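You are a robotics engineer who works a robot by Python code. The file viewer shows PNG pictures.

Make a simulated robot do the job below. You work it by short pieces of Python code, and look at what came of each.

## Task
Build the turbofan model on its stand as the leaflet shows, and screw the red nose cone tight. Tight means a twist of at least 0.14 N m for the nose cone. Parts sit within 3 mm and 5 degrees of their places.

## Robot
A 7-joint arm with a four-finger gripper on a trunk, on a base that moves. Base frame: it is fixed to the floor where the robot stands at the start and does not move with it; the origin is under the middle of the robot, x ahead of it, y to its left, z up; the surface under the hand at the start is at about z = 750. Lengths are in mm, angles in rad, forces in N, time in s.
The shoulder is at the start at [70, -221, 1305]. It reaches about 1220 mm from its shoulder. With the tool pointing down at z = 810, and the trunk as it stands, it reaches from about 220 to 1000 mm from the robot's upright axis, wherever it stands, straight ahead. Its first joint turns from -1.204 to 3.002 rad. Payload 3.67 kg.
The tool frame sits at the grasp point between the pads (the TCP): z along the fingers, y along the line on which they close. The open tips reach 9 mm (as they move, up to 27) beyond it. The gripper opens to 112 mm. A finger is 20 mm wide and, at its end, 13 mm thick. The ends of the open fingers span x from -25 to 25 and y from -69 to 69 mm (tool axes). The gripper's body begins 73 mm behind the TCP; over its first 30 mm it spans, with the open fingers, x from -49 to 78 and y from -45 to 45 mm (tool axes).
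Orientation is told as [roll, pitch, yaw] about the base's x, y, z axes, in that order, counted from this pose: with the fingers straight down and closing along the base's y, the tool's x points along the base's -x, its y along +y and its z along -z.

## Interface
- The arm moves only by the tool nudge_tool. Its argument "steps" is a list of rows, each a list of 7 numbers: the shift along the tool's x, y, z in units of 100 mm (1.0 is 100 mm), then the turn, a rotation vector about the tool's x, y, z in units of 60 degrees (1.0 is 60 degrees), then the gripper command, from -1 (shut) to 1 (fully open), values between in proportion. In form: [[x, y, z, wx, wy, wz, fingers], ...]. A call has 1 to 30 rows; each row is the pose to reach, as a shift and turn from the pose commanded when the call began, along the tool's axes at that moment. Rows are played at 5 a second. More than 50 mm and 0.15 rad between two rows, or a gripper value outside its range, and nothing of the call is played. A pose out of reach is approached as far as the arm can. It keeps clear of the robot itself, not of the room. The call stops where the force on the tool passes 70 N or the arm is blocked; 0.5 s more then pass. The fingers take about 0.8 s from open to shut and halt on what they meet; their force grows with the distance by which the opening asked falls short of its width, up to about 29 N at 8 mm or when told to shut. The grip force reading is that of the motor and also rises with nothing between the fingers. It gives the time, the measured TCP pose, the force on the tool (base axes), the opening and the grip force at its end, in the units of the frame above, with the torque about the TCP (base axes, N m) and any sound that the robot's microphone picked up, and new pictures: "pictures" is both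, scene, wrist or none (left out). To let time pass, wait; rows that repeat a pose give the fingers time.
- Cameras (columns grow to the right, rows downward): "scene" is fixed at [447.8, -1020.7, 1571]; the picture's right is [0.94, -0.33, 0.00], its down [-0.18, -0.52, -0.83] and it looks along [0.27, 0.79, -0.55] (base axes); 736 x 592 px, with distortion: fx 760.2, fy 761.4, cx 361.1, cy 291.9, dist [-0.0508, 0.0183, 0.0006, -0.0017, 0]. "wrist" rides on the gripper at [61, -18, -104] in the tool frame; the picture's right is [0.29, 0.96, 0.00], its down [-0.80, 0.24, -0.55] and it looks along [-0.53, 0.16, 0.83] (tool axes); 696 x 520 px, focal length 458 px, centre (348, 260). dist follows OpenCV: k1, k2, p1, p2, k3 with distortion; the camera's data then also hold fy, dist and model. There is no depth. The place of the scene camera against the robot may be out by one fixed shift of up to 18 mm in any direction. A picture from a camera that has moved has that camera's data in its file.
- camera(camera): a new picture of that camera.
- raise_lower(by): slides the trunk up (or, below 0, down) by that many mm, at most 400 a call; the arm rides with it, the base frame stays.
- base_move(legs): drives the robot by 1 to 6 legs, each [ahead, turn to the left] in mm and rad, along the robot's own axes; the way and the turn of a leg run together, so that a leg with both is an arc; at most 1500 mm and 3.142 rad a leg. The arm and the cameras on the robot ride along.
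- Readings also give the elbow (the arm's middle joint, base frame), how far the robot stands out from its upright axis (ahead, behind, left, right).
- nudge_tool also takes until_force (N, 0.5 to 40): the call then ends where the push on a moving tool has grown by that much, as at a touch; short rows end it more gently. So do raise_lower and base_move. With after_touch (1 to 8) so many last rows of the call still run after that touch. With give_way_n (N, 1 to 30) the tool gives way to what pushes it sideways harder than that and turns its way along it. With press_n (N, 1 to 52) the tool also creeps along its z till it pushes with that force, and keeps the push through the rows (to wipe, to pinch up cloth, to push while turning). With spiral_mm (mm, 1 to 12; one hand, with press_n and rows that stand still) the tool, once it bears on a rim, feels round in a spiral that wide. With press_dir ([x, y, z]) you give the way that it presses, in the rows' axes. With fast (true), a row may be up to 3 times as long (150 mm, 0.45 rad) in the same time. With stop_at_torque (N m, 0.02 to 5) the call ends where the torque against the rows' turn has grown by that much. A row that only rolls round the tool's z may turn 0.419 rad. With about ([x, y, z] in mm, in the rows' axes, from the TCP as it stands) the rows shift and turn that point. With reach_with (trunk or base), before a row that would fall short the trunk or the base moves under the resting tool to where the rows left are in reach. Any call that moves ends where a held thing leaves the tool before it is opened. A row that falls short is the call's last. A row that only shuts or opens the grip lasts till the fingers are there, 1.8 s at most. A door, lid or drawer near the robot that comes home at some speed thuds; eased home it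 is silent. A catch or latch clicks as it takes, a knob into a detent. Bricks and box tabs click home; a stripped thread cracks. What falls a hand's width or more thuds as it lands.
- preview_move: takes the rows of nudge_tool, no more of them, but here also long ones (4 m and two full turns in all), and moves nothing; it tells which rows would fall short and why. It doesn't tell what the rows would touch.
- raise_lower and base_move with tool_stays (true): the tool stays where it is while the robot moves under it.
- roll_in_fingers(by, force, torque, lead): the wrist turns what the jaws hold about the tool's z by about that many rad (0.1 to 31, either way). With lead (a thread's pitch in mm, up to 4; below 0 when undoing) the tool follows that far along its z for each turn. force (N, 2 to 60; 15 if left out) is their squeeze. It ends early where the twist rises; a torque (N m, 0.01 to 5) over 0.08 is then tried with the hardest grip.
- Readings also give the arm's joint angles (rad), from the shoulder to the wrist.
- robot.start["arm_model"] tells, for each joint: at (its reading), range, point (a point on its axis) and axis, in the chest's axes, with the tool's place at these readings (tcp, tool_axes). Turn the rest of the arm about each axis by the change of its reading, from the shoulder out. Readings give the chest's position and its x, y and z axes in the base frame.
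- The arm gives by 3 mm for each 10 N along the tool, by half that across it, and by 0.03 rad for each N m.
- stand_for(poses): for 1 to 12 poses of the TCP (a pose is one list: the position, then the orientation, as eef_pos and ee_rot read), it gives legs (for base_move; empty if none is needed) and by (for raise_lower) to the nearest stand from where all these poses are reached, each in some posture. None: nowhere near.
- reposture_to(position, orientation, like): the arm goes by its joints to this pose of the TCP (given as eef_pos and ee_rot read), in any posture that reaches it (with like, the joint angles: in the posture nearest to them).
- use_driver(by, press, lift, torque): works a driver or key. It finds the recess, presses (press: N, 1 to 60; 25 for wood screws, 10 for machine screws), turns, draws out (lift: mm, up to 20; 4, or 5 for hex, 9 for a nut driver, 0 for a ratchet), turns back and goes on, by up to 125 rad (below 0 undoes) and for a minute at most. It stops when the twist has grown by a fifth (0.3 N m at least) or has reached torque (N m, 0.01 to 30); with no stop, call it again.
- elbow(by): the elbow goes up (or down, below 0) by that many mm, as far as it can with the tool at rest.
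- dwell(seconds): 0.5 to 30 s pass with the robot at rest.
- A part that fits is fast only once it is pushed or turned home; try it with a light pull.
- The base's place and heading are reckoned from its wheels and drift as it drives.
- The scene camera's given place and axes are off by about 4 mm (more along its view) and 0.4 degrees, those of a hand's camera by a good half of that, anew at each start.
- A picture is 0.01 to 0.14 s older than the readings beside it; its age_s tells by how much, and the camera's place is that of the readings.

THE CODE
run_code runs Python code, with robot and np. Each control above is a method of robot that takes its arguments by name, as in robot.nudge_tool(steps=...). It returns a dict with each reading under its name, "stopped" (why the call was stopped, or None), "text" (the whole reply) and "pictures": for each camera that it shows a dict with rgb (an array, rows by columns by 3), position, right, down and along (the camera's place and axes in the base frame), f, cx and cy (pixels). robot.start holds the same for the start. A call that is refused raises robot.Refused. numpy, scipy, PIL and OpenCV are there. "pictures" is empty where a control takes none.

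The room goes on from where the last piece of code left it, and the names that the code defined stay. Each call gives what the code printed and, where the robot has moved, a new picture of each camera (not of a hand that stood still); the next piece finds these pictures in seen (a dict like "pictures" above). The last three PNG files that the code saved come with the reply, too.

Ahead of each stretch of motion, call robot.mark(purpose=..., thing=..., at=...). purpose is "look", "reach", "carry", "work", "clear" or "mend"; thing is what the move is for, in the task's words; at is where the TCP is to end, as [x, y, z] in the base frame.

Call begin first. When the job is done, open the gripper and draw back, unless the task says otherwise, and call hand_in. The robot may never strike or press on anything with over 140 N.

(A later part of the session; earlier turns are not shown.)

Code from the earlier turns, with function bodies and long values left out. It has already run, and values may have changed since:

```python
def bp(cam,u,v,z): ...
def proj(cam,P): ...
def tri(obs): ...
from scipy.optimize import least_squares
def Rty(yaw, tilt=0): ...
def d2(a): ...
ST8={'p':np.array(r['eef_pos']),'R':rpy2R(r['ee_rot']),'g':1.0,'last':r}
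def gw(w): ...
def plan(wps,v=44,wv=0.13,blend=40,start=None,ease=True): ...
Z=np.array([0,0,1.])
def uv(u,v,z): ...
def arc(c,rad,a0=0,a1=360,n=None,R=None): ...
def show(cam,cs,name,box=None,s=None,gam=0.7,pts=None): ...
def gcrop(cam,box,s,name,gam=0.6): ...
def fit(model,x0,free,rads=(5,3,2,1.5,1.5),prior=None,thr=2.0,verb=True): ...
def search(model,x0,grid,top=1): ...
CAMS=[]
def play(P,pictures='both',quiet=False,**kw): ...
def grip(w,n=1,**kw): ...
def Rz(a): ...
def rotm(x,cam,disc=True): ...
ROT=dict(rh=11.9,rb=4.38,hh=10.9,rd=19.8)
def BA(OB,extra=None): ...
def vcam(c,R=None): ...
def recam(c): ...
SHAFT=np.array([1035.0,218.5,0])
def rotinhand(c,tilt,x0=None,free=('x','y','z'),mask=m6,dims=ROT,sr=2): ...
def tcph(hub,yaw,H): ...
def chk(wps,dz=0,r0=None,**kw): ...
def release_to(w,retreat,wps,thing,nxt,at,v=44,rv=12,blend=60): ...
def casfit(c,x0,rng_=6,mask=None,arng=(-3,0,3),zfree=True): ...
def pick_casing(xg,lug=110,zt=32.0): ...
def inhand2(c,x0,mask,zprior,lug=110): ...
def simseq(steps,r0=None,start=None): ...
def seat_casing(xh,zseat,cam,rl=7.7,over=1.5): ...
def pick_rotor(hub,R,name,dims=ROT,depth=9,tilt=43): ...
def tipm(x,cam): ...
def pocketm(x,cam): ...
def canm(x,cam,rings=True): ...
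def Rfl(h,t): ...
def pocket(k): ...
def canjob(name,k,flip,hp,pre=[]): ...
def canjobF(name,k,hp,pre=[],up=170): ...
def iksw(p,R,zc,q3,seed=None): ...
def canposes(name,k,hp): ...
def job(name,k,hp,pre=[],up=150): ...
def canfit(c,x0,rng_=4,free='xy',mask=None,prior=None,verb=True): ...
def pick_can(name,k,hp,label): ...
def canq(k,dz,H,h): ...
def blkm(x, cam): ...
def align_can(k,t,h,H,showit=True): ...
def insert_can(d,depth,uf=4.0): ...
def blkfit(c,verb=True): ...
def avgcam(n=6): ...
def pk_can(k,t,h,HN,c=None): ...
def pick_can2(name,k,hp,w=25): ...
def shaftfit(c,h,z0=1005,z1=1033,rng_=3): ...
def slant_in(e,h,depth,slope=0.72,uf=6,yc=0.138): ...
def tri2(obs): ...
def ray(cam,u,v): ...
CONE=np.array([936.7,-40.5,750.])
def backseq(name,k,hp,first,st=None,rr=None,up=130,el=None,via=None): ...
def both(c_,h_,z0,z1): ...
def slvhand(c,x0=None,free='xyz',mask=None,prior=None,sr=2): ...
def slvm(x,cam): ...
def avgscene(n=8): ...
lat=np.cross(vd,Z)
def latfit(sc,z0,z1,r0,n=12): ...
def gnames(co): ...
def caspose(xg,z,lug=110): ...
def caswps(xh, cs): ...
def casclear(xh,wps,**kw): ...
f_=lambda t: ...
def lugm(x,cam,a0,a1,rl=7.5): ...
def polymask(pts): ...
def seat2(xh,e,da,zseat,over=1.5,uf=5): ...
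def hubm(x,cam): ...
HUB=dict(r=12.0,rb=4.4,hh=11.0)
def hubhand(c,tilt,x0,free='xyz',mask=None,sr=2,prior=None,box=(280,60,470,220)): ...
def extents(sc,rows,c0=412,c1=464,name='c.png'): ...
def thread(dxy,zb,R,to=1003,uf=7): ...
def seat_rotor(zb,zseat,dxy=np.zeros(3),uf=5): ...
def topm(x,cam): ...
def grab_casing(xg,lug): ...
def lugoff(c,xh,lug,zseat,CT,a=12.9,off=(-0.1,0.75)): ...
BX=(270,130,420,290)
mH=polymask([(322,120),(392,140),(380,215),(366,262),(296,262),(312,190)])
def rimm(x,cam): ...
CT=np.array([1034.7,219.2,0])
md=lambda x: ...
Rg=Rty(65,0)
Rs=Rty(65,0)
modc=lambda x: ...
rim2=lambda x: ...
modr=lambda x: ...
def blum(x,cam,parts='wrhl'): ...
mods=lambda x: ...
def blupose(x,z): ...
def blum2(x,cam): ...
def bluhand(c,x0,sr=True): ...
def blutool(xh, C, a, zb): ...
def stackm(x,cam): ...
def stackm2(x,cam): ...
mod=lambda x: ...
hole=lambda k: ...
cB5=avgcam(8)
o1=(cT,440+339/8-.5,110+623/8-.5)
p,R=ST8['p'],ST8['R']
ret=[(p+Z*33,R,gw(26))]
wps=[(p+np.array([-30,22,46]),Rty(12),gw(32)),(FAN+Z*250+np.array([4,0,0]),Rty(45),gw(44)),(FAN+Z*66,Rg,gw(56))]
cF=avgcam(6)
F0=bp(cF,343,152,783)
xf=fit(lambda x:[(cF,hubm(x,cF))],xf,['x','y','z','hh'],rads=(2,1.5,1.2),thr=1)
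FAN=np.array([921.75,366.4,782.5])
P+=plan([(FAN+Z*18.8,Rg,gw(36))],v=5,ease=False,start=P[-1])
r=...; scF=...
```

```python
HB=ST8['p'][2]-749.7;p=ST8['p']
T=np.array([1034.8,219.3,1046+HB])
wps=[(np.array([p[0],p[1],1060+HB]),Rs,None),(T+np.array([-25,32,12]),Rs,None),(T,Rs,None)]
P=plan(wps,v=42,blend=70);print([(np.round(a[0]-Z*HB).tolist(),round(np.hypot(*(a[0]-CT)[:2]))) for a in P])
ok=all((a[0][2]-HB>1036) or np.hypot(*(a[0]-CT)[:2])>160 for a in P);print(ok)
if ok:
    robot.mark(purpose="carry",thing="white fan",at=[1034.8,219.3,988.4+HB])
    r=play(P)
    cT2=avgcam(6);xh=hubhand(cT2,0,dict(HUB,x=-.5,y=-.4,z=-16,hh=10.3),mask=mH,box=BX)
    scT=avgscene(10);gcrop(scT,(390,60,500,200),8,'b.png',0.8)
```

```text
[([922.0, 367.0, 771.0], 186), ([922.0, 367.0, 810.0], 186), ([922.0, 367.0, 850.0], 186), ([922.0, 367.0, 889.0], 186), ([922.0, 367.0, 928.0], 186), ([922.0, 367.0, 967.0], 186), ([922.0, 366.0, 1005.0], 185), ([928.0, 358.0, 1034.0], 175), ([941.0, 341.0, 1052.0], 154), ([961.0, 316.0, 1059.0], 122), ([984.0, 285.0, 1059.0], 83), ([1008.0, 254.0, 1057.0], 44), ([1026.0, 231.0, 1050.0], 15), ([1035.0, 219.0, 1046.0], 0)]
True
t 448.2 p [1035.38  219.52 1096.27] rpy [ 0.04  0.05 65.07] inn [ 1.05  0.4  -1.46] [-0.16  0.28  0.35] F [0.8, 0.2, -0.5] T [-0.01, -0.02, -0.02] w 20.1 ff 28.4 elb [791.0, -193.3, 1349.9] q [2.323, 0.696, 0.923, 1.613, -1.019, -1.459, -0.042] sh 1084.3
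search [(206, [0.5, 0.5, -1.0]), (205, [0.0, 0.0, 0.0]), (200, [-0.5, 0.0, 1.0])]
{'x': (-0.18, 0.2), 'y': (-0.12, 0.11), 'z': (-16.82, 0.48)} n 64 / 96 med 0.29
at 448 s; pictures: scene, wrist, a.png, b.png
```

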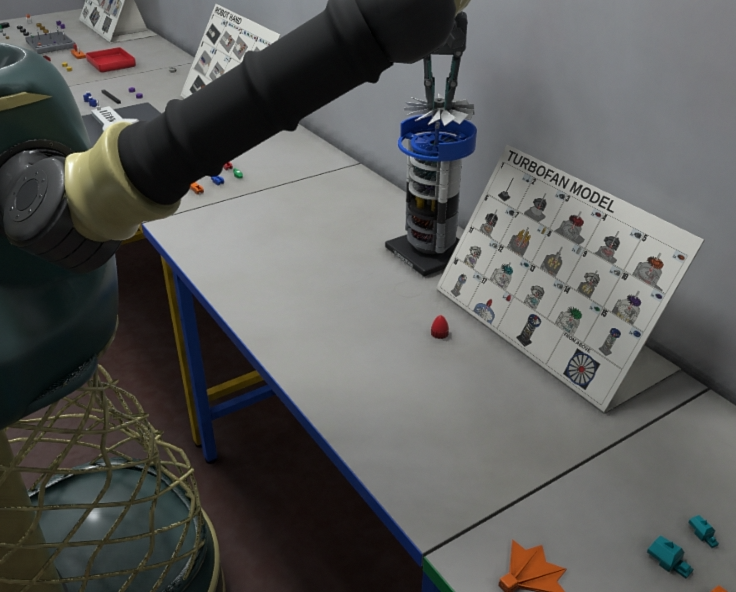

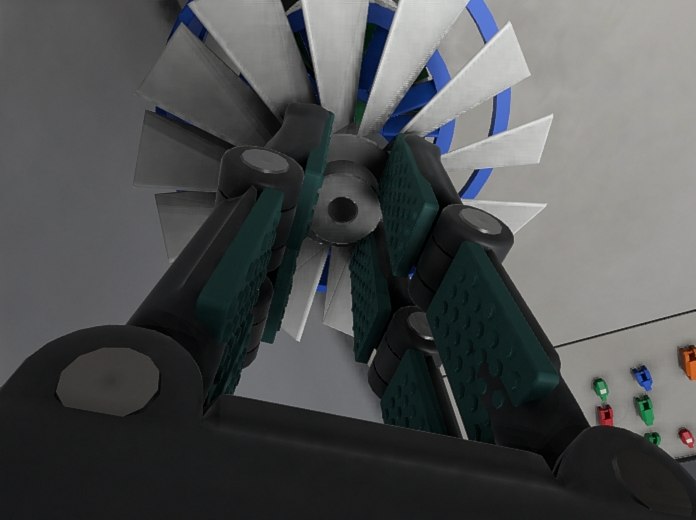

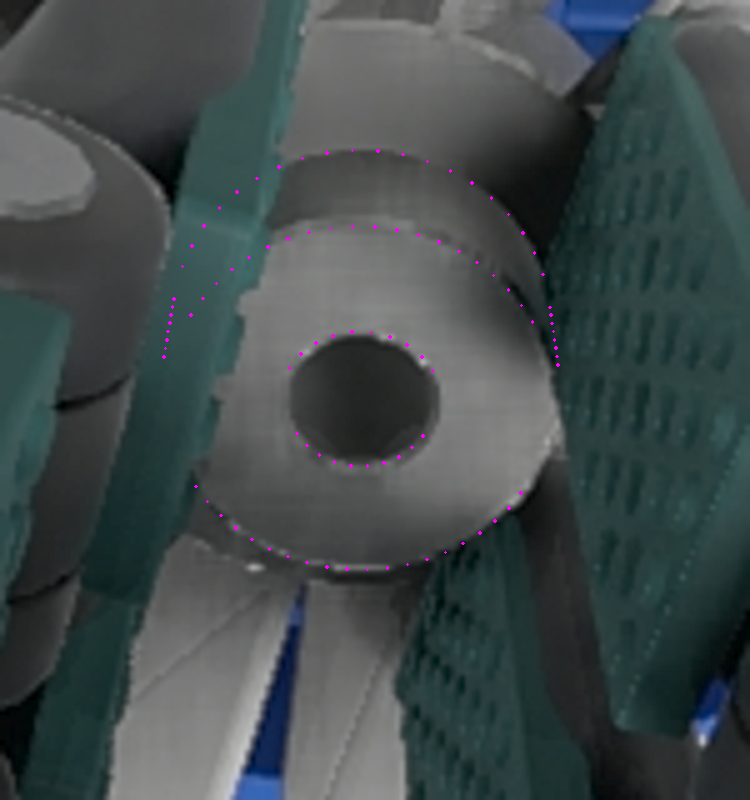

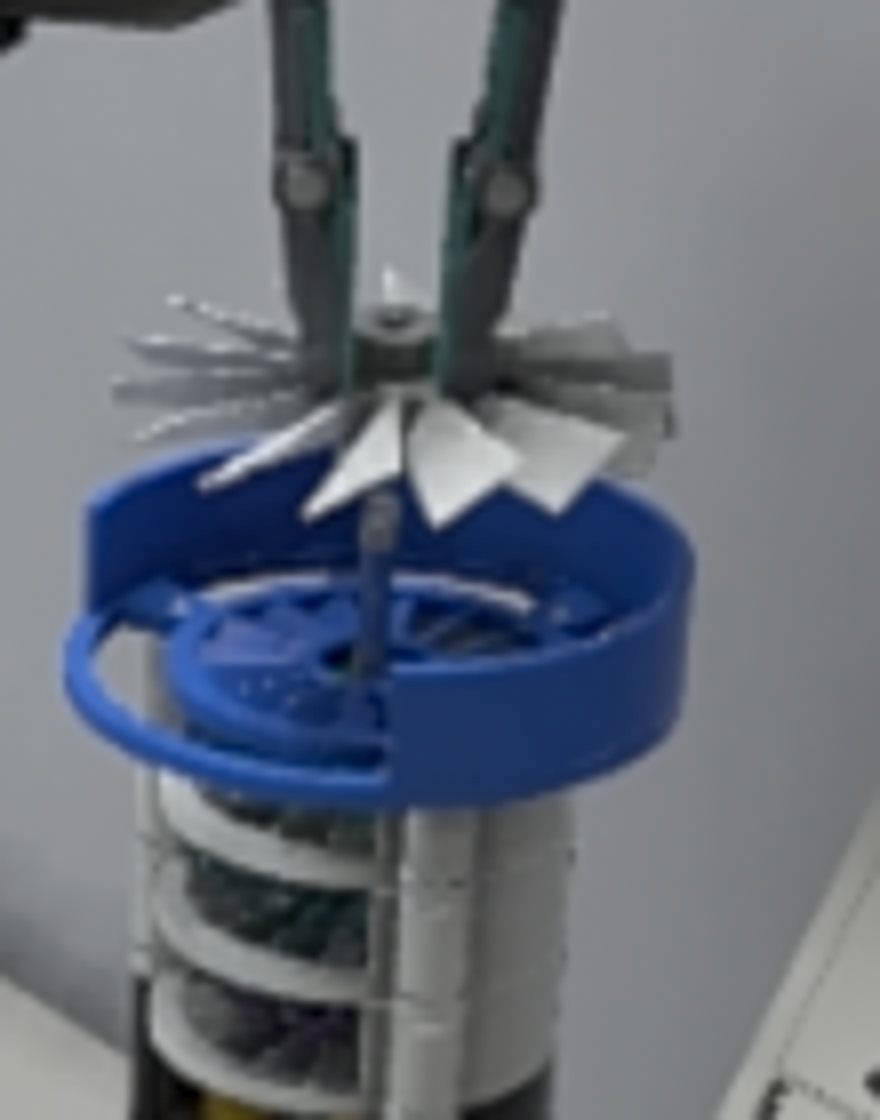

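```python
im=cT2['rgb'].astype(int);isb=((im[...,2]-im[...,0]>35)&(im[...,2]-im[...,1]>20)).astype(np.uint8)
mk=np.zeros((520,696),bool)
for pts in ([(478,14),(496,14),(500,30),(486,42)],[(490,97),(515,90),(514,117),(487,125)],[(463,172),(496,168),(482,195),(458,195)],[(436,126),(458,122),(458,144),(436,150)],[(428,56),(440,52),(450,72),(434,84)],[(366,0),(398,0),(392,28),(366,22)],[(172,14),(186,0),(196,8),(182,24)],[(316,262),(332,262),(328,300),(314,300)]):
    mk|=polymask(pts)
def ringm(x):
    c=np.array([x['x'],x['y'],x['z']]);a=12.7
    return [arc(c+Z*5,74,a+128,a+232,150),arc(c+Z*5,68,a+128,a+232,150),arc(c+Z*5,50,n=300),arc(c+Z*5,43.2,n=260),arc(c+Z*33,74,a-122,a+122,300),arc(c+Z*33,70,a-122,a+122,300)]
mod=lambda x:[(cT2,ringm(x),mk)]
xr=dict(x=CT[0],y=CT[1],z=988.4)
xr=search(mod,xr,{'x':np.arange(-3,3.1,.5),'y':np.arange(-3,3.1,.5)})
xr=fit(mod,xr,['x','y'],rads=(2,1.5,1.2),thr=1);xr2=fit(mod,xr,['x','y','z'],rads=(1.5,1.2),thr=1)
show(cT2,ringm(xr),'a.png',box=(140,0,530,320),s=3.5,gam=0.8)
hub=ST8['p']+Rz(65)@np.array([-0.4,-0.25,0])
for x in(xr,xr2):e=np.array([x['x'],x['y'],hub[2]])-hub;print(e,e@lat,e@d2(65))
xs1,m1=latfit(scT,1026,1034,3.9);zt=ST8['p'][2]-16.3
modc=lambda x:[(scT,[arc(SHAFT+lat*x['s']+d2(65)*x['f']+Z*zt,4.4,n=16)])]
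xs3=search(modc,dict(s=2,f=0),{'s':np.arange(-3,3.1,.5),'f':np.arange(-10,10.1,1)});xs3=fit(modc,xs3,['s','f'],rads=(1.2,1),thr=1)
show(scT,m1+modc(xs3)[0][1],'b.png',box=(415,85,465,145),s=16)
```

```text
search [(436, [np.float64(-0.5), np.float64(1.0)]), (430, [np.float64(-0.5), np.float64(1.5)]), (424, [np.float64(-1.0), np.float64(1.5)])]
{'x': (1034.22, 0.03), 'y': (220.7, 0.05)} n 127 / 1460 med 0.22
{'x': (1034.67, 0.03), 'y': (220.27, 0.04), 'z': (989.81, 0.09)} n 142 / 1460 med 0.14
[-1.21  1.65  0.  ] -1.7982335904316071 0.9826292439760941
[-0.77  1.22  0.  ] -1.2103070755541765 0.7835553858034144
search [(80, [0.0]), (80, [0.5]), (80, [1.0])]
{'s': (0.64, 0.17), 'r': (4.48, 0.17)} n 24 / 24 med 0.05
search [(45, [3.0, 8.0]), (44, [2.0, 8.0]), (43, [3.0, 7.0])]
{'s': (6.33, 0.73), 'f': (4.3, 1.48)} n 11 / 16 med 0.46
at 448 s; pictures: a.png, b.png
```

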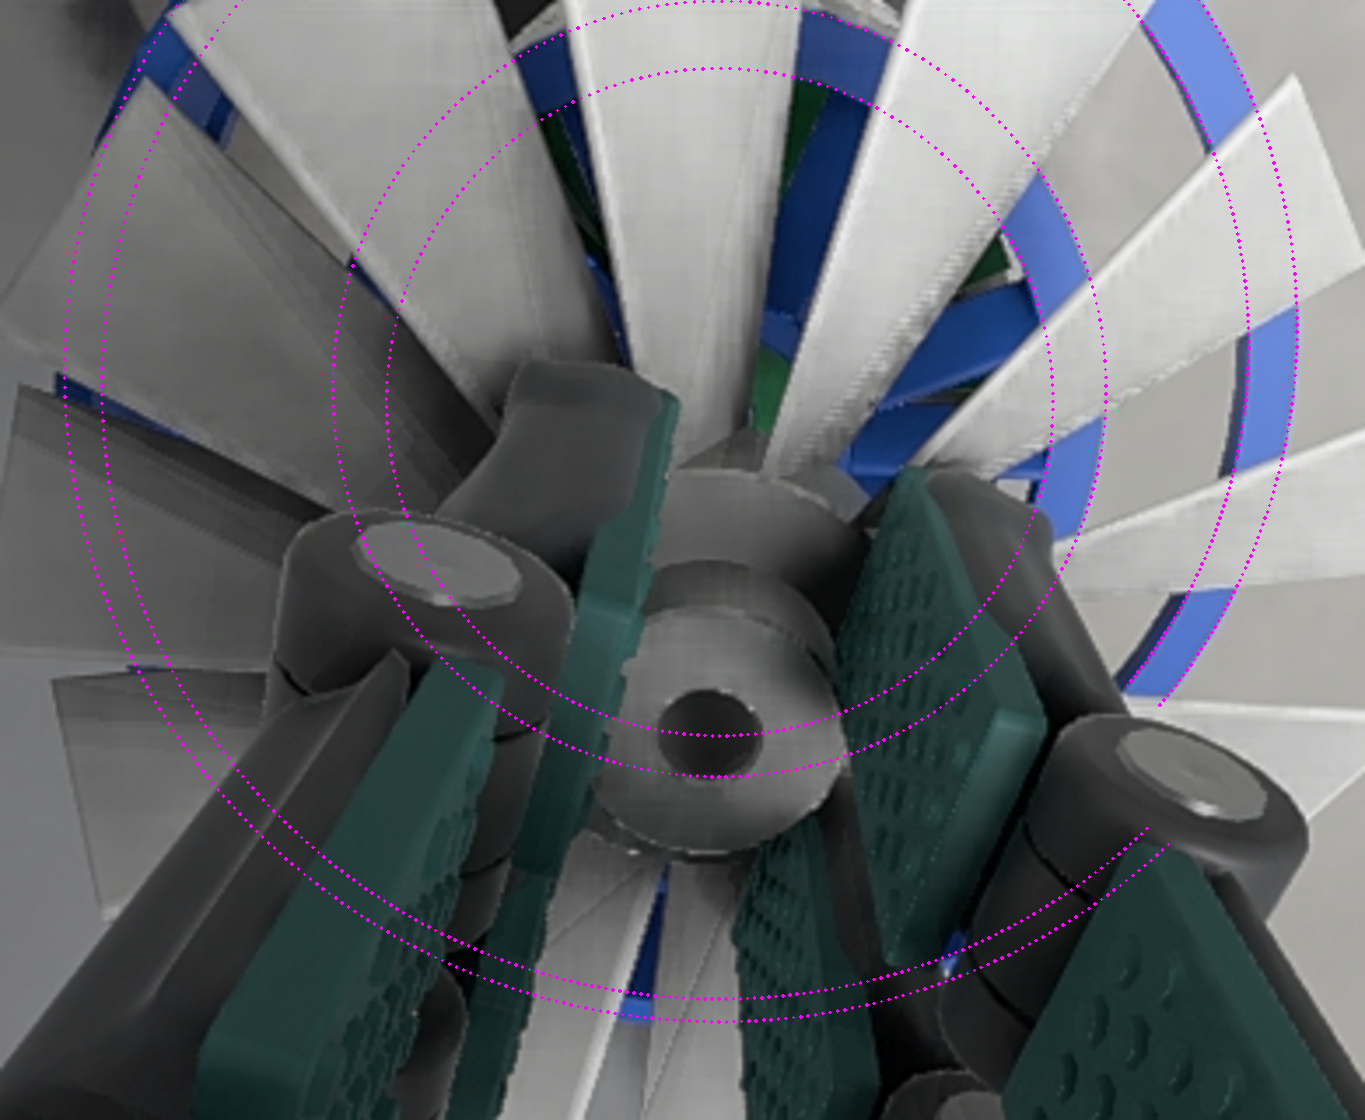

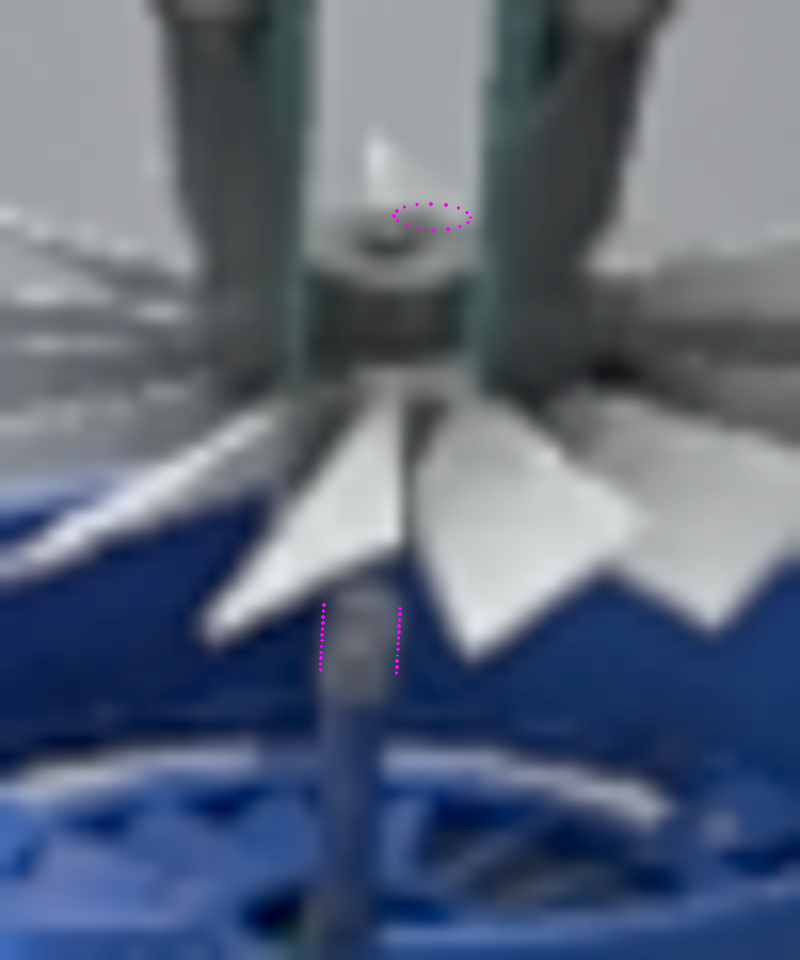

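```python
robot.mark(purpose="carry",thing="white fan",at=[1034.3,220.3,989.4+HB])
zb=ST8['p'][2]-HB-1.2;print(zb)
r=thread(np.array([-1.15,0.86,0]),zb,Rs,to=1001)
```

```text
1043.9921998674743
t 451.9 p [1034.47  220.25 1053.17] rpy [ 0.04  0.04 65.06] inn [ 0.63 -0.32 -0.28] [-0.13  0.29  0.36] F [0.1, 0.1, 0.6] T [0.0, 0.01, 0.0] w 20.1 ff 28.4 elb [799.1, -191.8, 1340.3] q [2.29, 0.705, 0.902, 1.651, -1.049, -1.401, -0.023] sh 1085.3
bottom z 1000.8913155476812
at 452 s; pictures: scene, wrist
```

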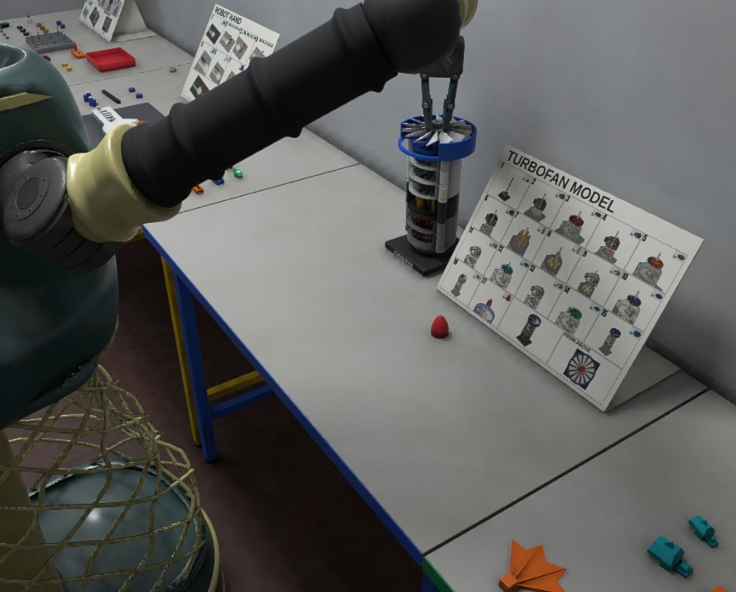

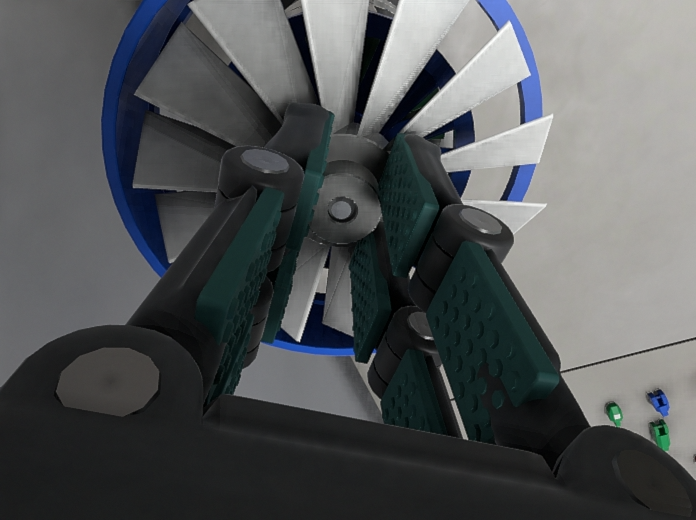

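```python
r=seat_rotor(1000.9,988.4)
cS2=avgcam(8);gcrop(cS2,(280,130,410,290),7,'a.png',0.7)
sc6=avgscene(10);gcrop(sc6,(390,90,490,190),10,'b.png',0.7)
```

```text
t 453.7 p [1034.47  220.25 1038.17] rpy [ 0.04  0.04 65.06] inn [ 0.8  -0.41  2.47] [-0.11  0.03  0.29] F [-0.6, -0.1, 2.6] T [-0.04, -0.04, 0.0] w 20.1 ff 28.5 elb [800.5, -195.8, 1331.6] q [2.272, 0.71, 0.904, 1.66, -1.066, -1.389, -0.014] sh 1085.2
bottom z 985.9
at 454 s; pictures: scene, wrist, a.png, b.png
```

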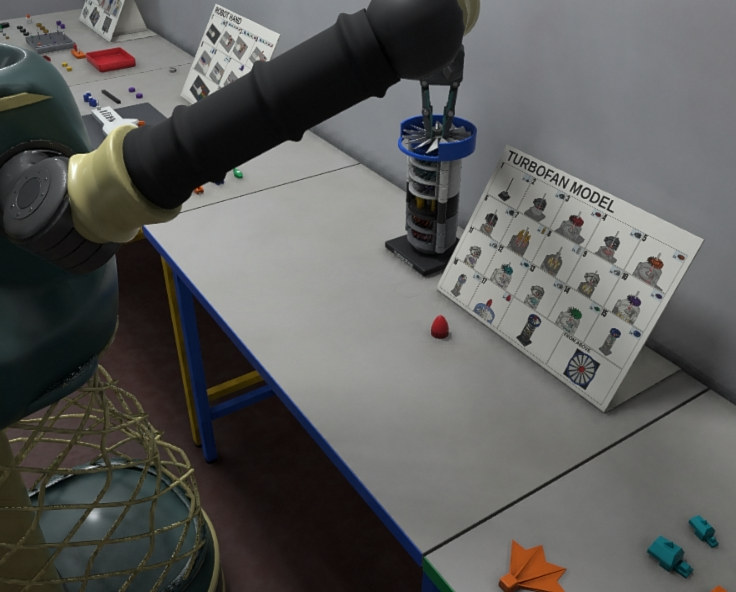

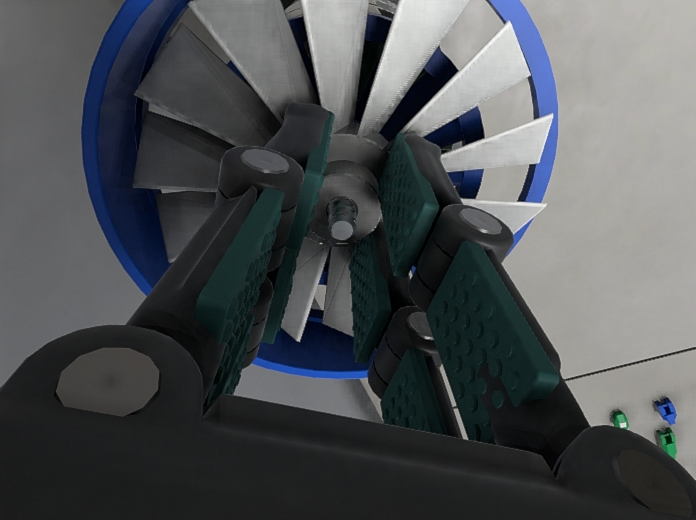

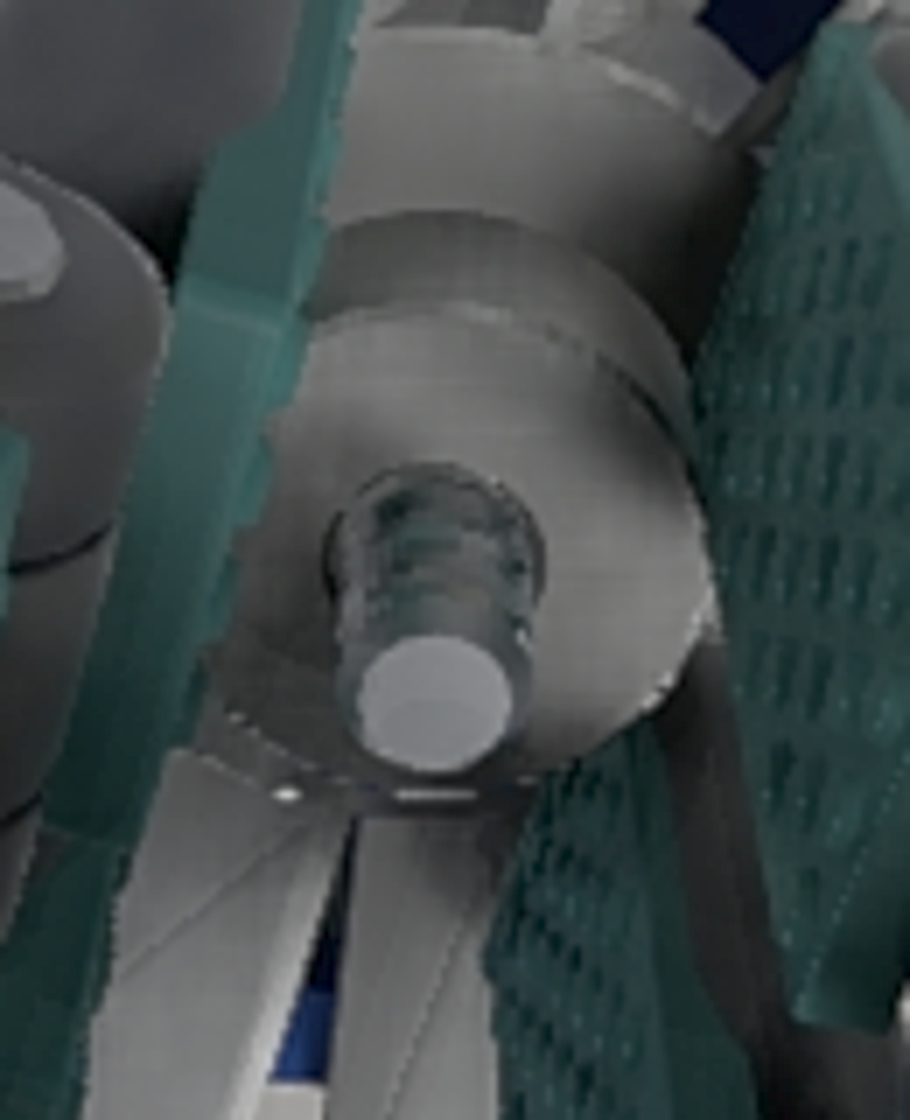

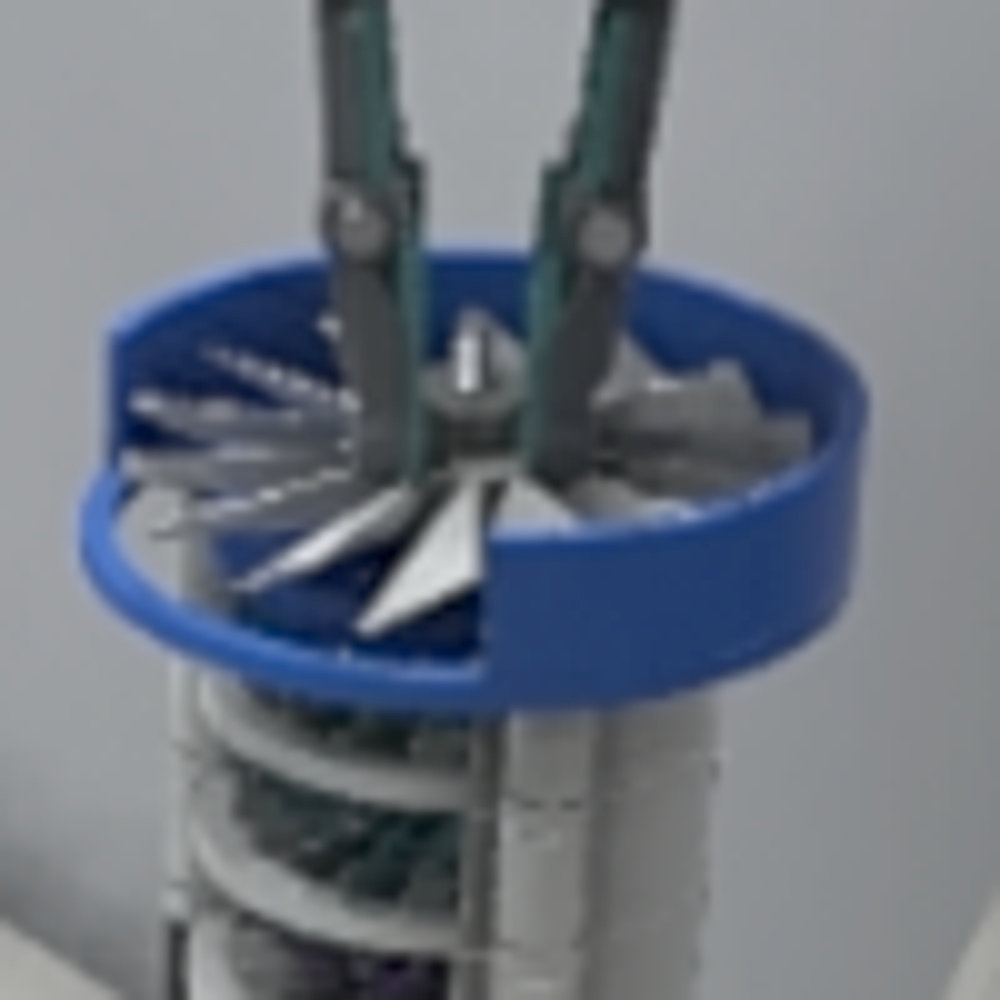

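```python
cv=vcam(cS2,Rty(0,0))
xt=fit(lambda x:[(cv,[arc([x['x'],x['y'],x['z']],x['r'],n=24)])],dict(x=-0.3,y=-0.2,z=-5.,r=2.9),['z','y','r'],rads=(3,2,1.5,1.2),thr=1)
for z in(-3,-4,-5,-6):print(z,bp(cv,341.8,229.9,z))
gcrop(cB5,(25,145,105,210),16,'a.png',0.8)
Rc_=Rty(140,0);p,R=ST8['p'],ST8['R']
ret=[(p+Z*34,R,gw(34))]
wps=[(uv(1010,-85,1085),Rty(80),gw(40)),(uv(905,-255,950),Rty(125),gw(54)),(np.r_[CONE[:2],828.],Rc_,gw(56))]
rr,st=simseq([('go',ret),('go',wps),('go',[(np.r_[CONE[:2],778.],Rc_,None)]),('go',[(np.r_[CONE[:2],900.],Rty(150),None),(uv(950,-150,1085),Rty(185),None),(np.array([1034.5,220,1075]),Rty(220),None)])])
P=plan(wps,start=(ret[0][0],R,gw(34)),blend=60);print([(np.round(a[0]).tolist(),round(np.hypot(*(a[0]-CT)[:2]))) for a in P])
```

```text
{'z': (-5.17, 0.08), 'y': (-0.05, 0.05), 'r': (3.08, 0.03)} n 24 / 24 med 0.14
-3 [-1.61 -0.34 -3.  ]
-4 [-1.05 -0.19 -4.  ]
-5 [-0.48 -0.03 -5.  ]
-6 [ 0.08  0.12 -6.  ]
1 rows; elbow max (725, -381, 1345) min (725, -381, 1345) end (725, -381, 1345) q [ 2.3   0.7   0.92  1.64 -1.04 -1.43 -0.02] margins [0.67 1.11 1.65 0.88 1.82 0.58 2.98] err 0.0
13 rows; elbow max (716, -397, 1343) min (563, -595, 1152) end (563, -595, 1152) q [ 2.23  1.34  0.75  2.1  -1.53 -1.35 -1.35] margins [0.59 1.14 1.64 0.42 1.33 0.5  1.66] err 0.0
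2 rows; elbow max (569, -593, 1150) min (575, -590, 1147) end (575, -590, 1147) q [ 2.16  1.32  0.72  2.08 -1.59 -1.26 -1.33] margins [0.77 1.24 1.83 0.42 1.28 0.7  1.66] err 0.0
14 rows; elbow max (732, -410, 1301) min (569, -593, 1149) end (740, -399, 1301) q [ 2.18  0.76  1.11  1.64 -1.14 -1.53 -2.67] margins [0.6  1.16 1.46 0.41 1.3  0.44 0.33] err 0.0
[([1026.0, 205.0, 1075.0], 16), ([1011.0, 178.0, 1080.0], 47), ([998.0, 150.0, 1074.0], 78), ([988.0, 121.0, 1056.0], 108), ([978.0, 92.0, 1036.0], 139), ([969.0, 63.0, 1015.0], 169), ([960.0, 34.0, 994.0], 200), ([951.0, 5.0, 973.0], 230), ([944.0, -17.0, 947.0], 253), ([939.0, -30.0, 914.0], 267), ([938.0, -36.0, 875.0], 273), ([937.0, -39.0, 844.0], 276), ([937.0, -40.0, 828.0], 278)]
at 454 s; pictures: a.png
```

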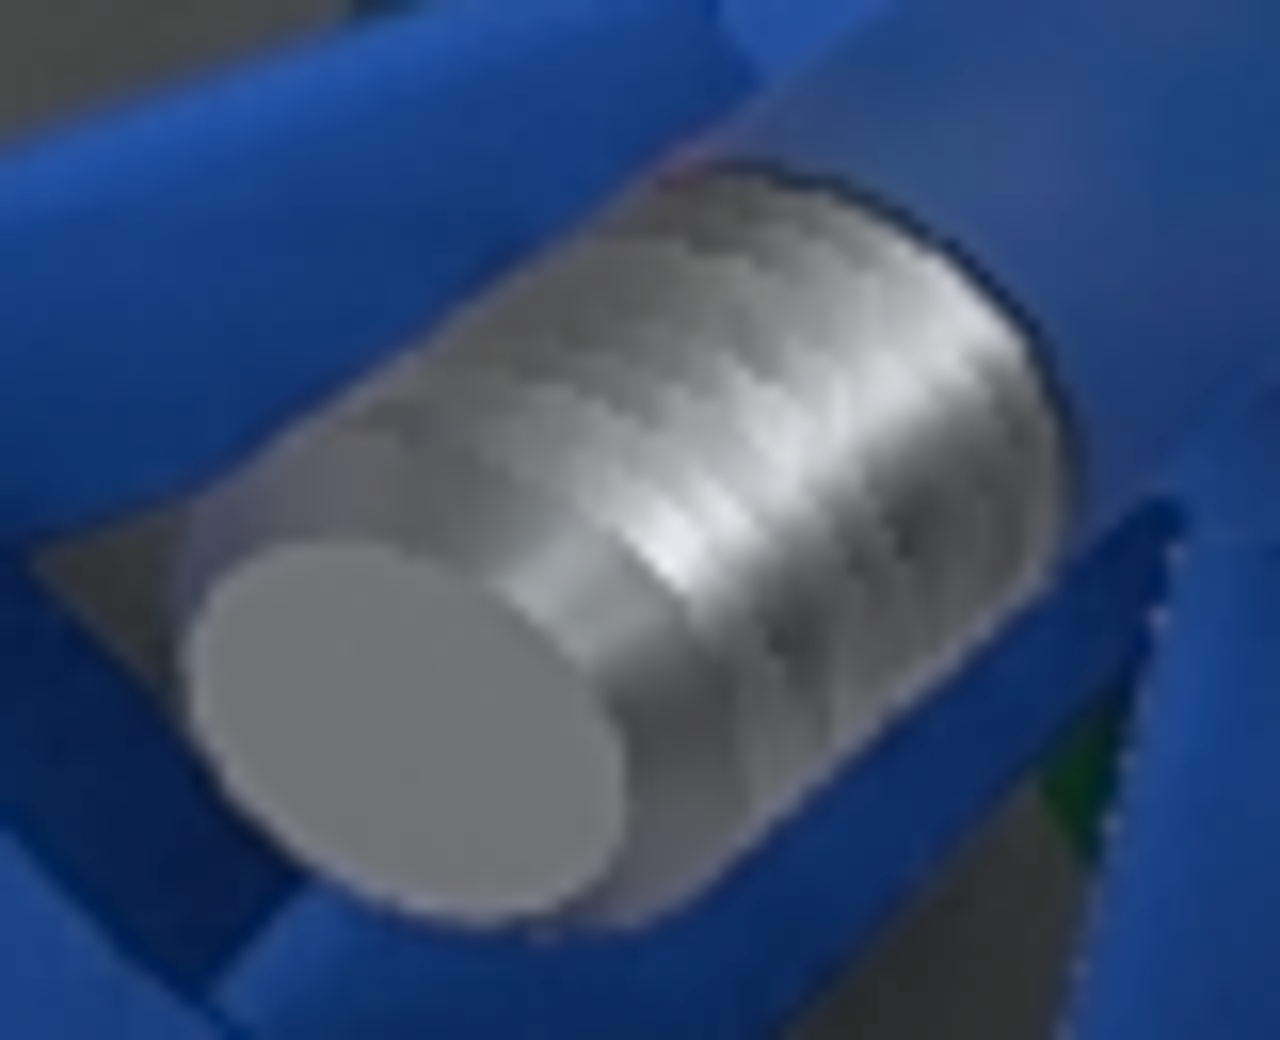

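```python
wps=[(uv(990,-115,1085),Rty(85),gw(42)),(uv(905,-255,950),Rty(125),gw(54)),(np.r_[CONE[:2],832.],Rc_,gw(56))]
r=release_to(33,ret,wps,"white fan","red nose cone",np.r_[CONE[:2],778.],rv=12,blend=60)
cC=avgcam(8);scC=avgscene(12);gcrop(scC,(390,90,490,190),10,'b.png',0.7)
```

```text
t 454.3 p [1034.47  220.25 1038.17] rpy [ 0.04  0.04 65.06] inn [ 1.53 -0.85  3.03] [-0.    0.02 -0.26] F [-0.4, -0.9, 3.1] T [0.02, 0.01, 0.03] w 33.0 ff 0.0 elb [802.3, -196.3, 1333.3] q [2.274, 0.71, 0.902, 1.66, -1.066, -1.386, -0.005] sh 1085.2
   > mean force: [-0.14, -0.29, 2.93]
t 458.1 p [937.04 -40.2  831.93] rpy [ -0.04  -0.05 139.98] inn [ 0.57  0.5  -0.12] [ 0.31  0.07 -0.11] F [0.2, -0.4, -0.2] T [0.0, 0.02, -0.02] w 55.2 ff 0.2 elb [691.1, -438.3, 1151.9] q [2.243, 1.339, 0.75, 2.096, -1.525, -1.354, -1.347] sh 1084.0
at 458 s; pictures: scene, wrist, b.png
```

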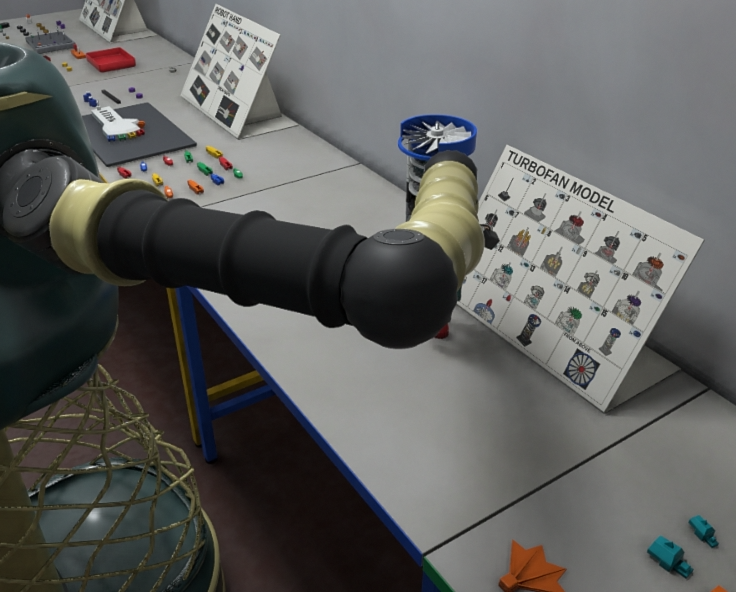

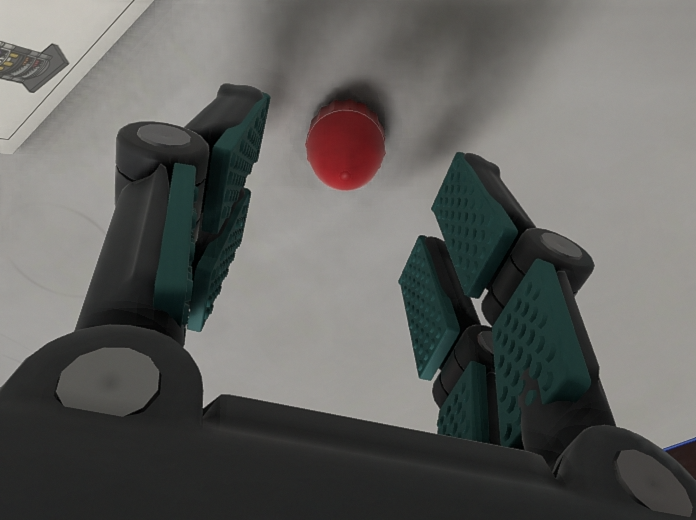

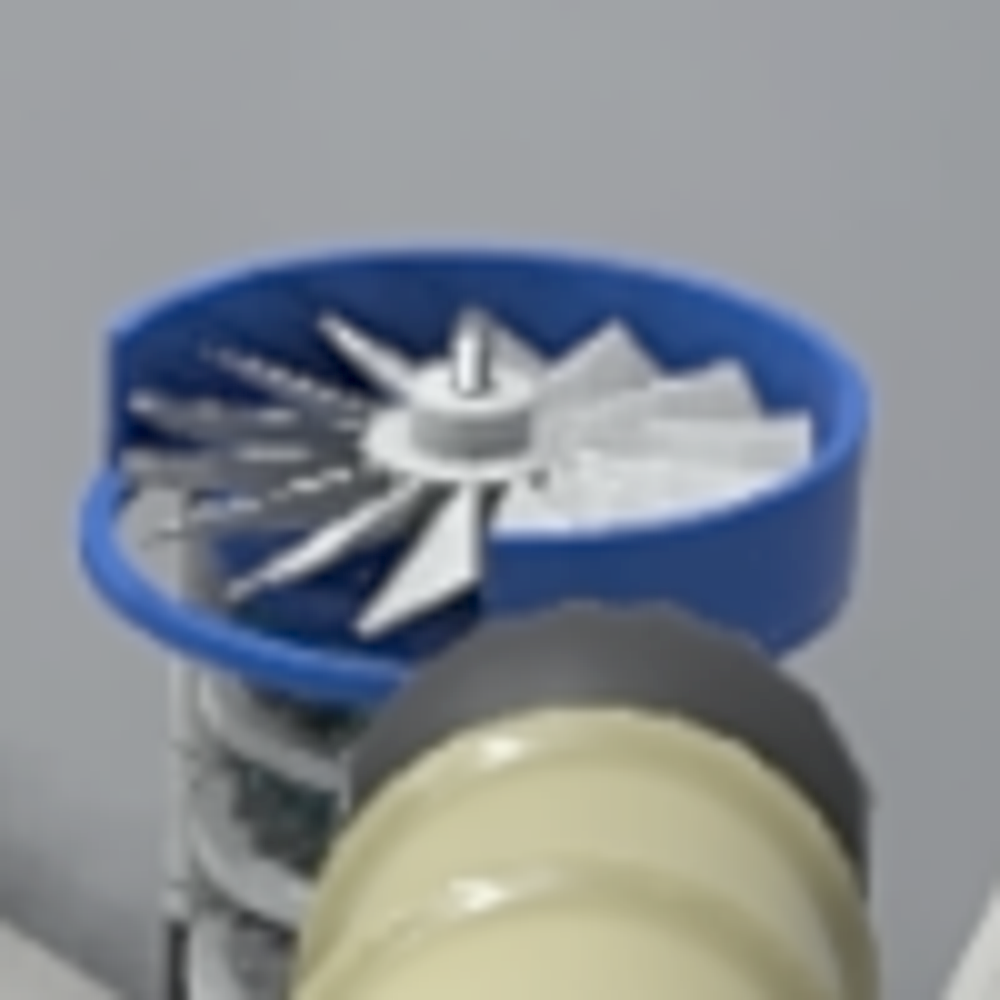

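```python
gcrop(cC,(290,85,400,200),10,'a.png',0.6)
gcrop(scF,(420,305,460,345),24,'b.png',0.7)
L=[]
for i,c in enumerate(CAMS):
    d=np.r_[CONE[:2],770]-c['position'];zc=d@c['along']
    if zc>0:
        u,v=proj(c,np.r_[CONE[:2],770])[0]
        if 20<u<676 and 20<v<440 and int(c['rgb'][int(v),int(u),0])-int(c['rgb'][int(v),int(u),2])>40: L.append((round(np.linalg.norm(d)),i,round(u),round(v),round(np.degrees(np.arcsin(-d[2]/np.linalg.norm(d))))))
print(sorted(L))
```

```text
[(102, 55, 238, 32, 17), (102, 56, 237, 33, 17), (179, 146, 345, 156, 69), (283, 109, 253, 386, 40), (302, 112, 262, 344, 45), (552, 15, 70, 216, 49), (553, 31, 69, 218, 49), (554, 90, 72, 217, 49), (558, 0, 75, 216, 49)]
at 458 s; pictures: a.png, b.png
```

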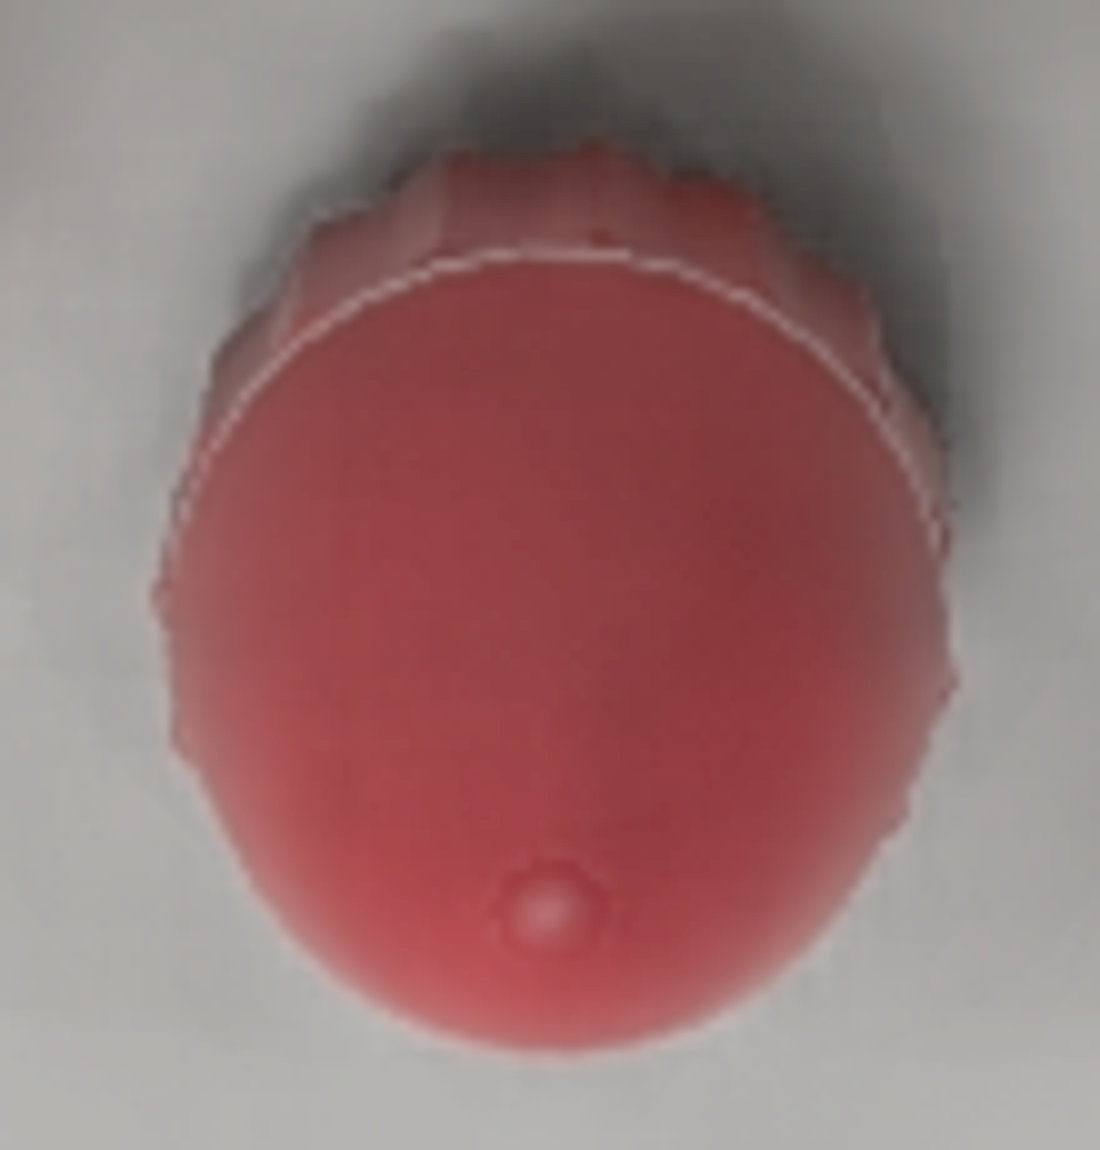

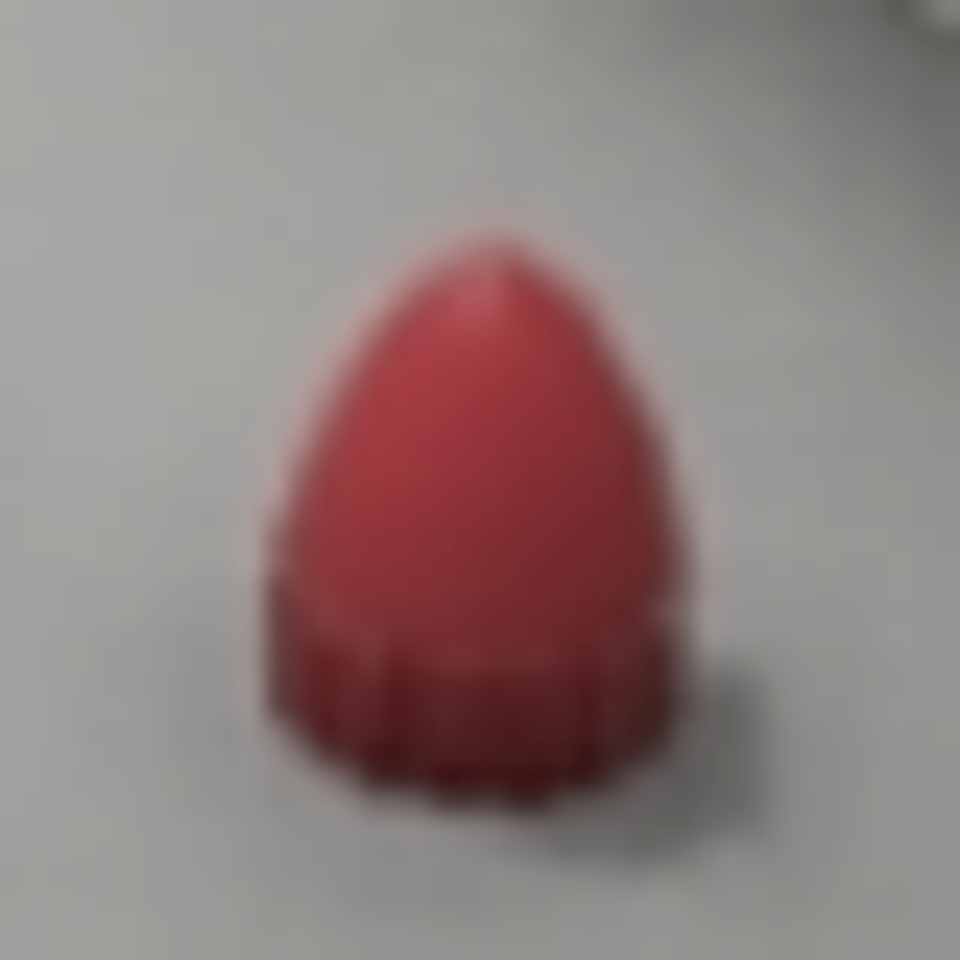

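```python
c55=CAMS[55];gcrop(c55,(140,0,340,150),6,'b.png',0.6)
print('tip',[bp(cC,290+55.2-.5,85+91.4-.5,z).round(2) for z in(787,788,789,790)])
pts=np.array([(170,555),(185,505),(215,450),(260,385),(320,328),(380,290),(450,263),(530,252),(600,255),(670,270),(740,298),(800,338),(850,382),(890,432),(920,490),(940,545)])/10+[290-.5,85-.5]
for z in(759,760,761,762):
    Q=np.array([bp(cC,u,v,z) for u,v in pts]);s=least_squares(lambda v:np.hypot(Q[:,0]-v[0],Q[:,1]-v[1])-v[2],[937,-40,15]);print(z,s.x.round(2),np.abs(s.fun).max().round(2))
pts2=np.array([(315,232),(452,152),(603,143),(745,197),(862,300),(215,365)])/10+[290-.5,85-.5]
for z in(749,750,751):
    Q=np.array([bp(cC,u,v,z) for u,v in pts2]);s=least_squares(lambda v:np.hypot(Q[:,0]-v[0],Q[:,1]-v[1])-v[2],[937,-40,15]);print(z,s.x.round(2),np.abs(s.fun).max().round(2),np.degrees(np.arctan2(Q[:,1]-s.x[1],Q[:,0]-s.x[0])).round(1))
```

```text
tip [array([935.88, -40.32, 787.  ]), array([936.28, -40.5 , 788.  ]), array([936.68, -40.69, 789.  ]), array([937.08, -40.87, 790.  ])]
759 [935.11 -39.94  15.8 ] 0.14
760 [935.45 -40.1   15.71] 0.14
761 [935.79 -40.26  15.62] 0.14
762 [936.13 -40.41  15.53] 0.13
749 [936.96 -40.66  15.35] 0.14 [ 16.1  -8.  -30.6 -53.6 -77.5  42.1]
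750 [937.27 -40.81  15.27] 0.14 [ 16.1  -8.  -30.6 -53.6 -77.5  42.1]
751 [937.59 -40.95  15.19] 0.14 [ 16.1  -8.  -30.6 -53.6 -77.5  42.1]
at 458 s; pictures: b.png
```

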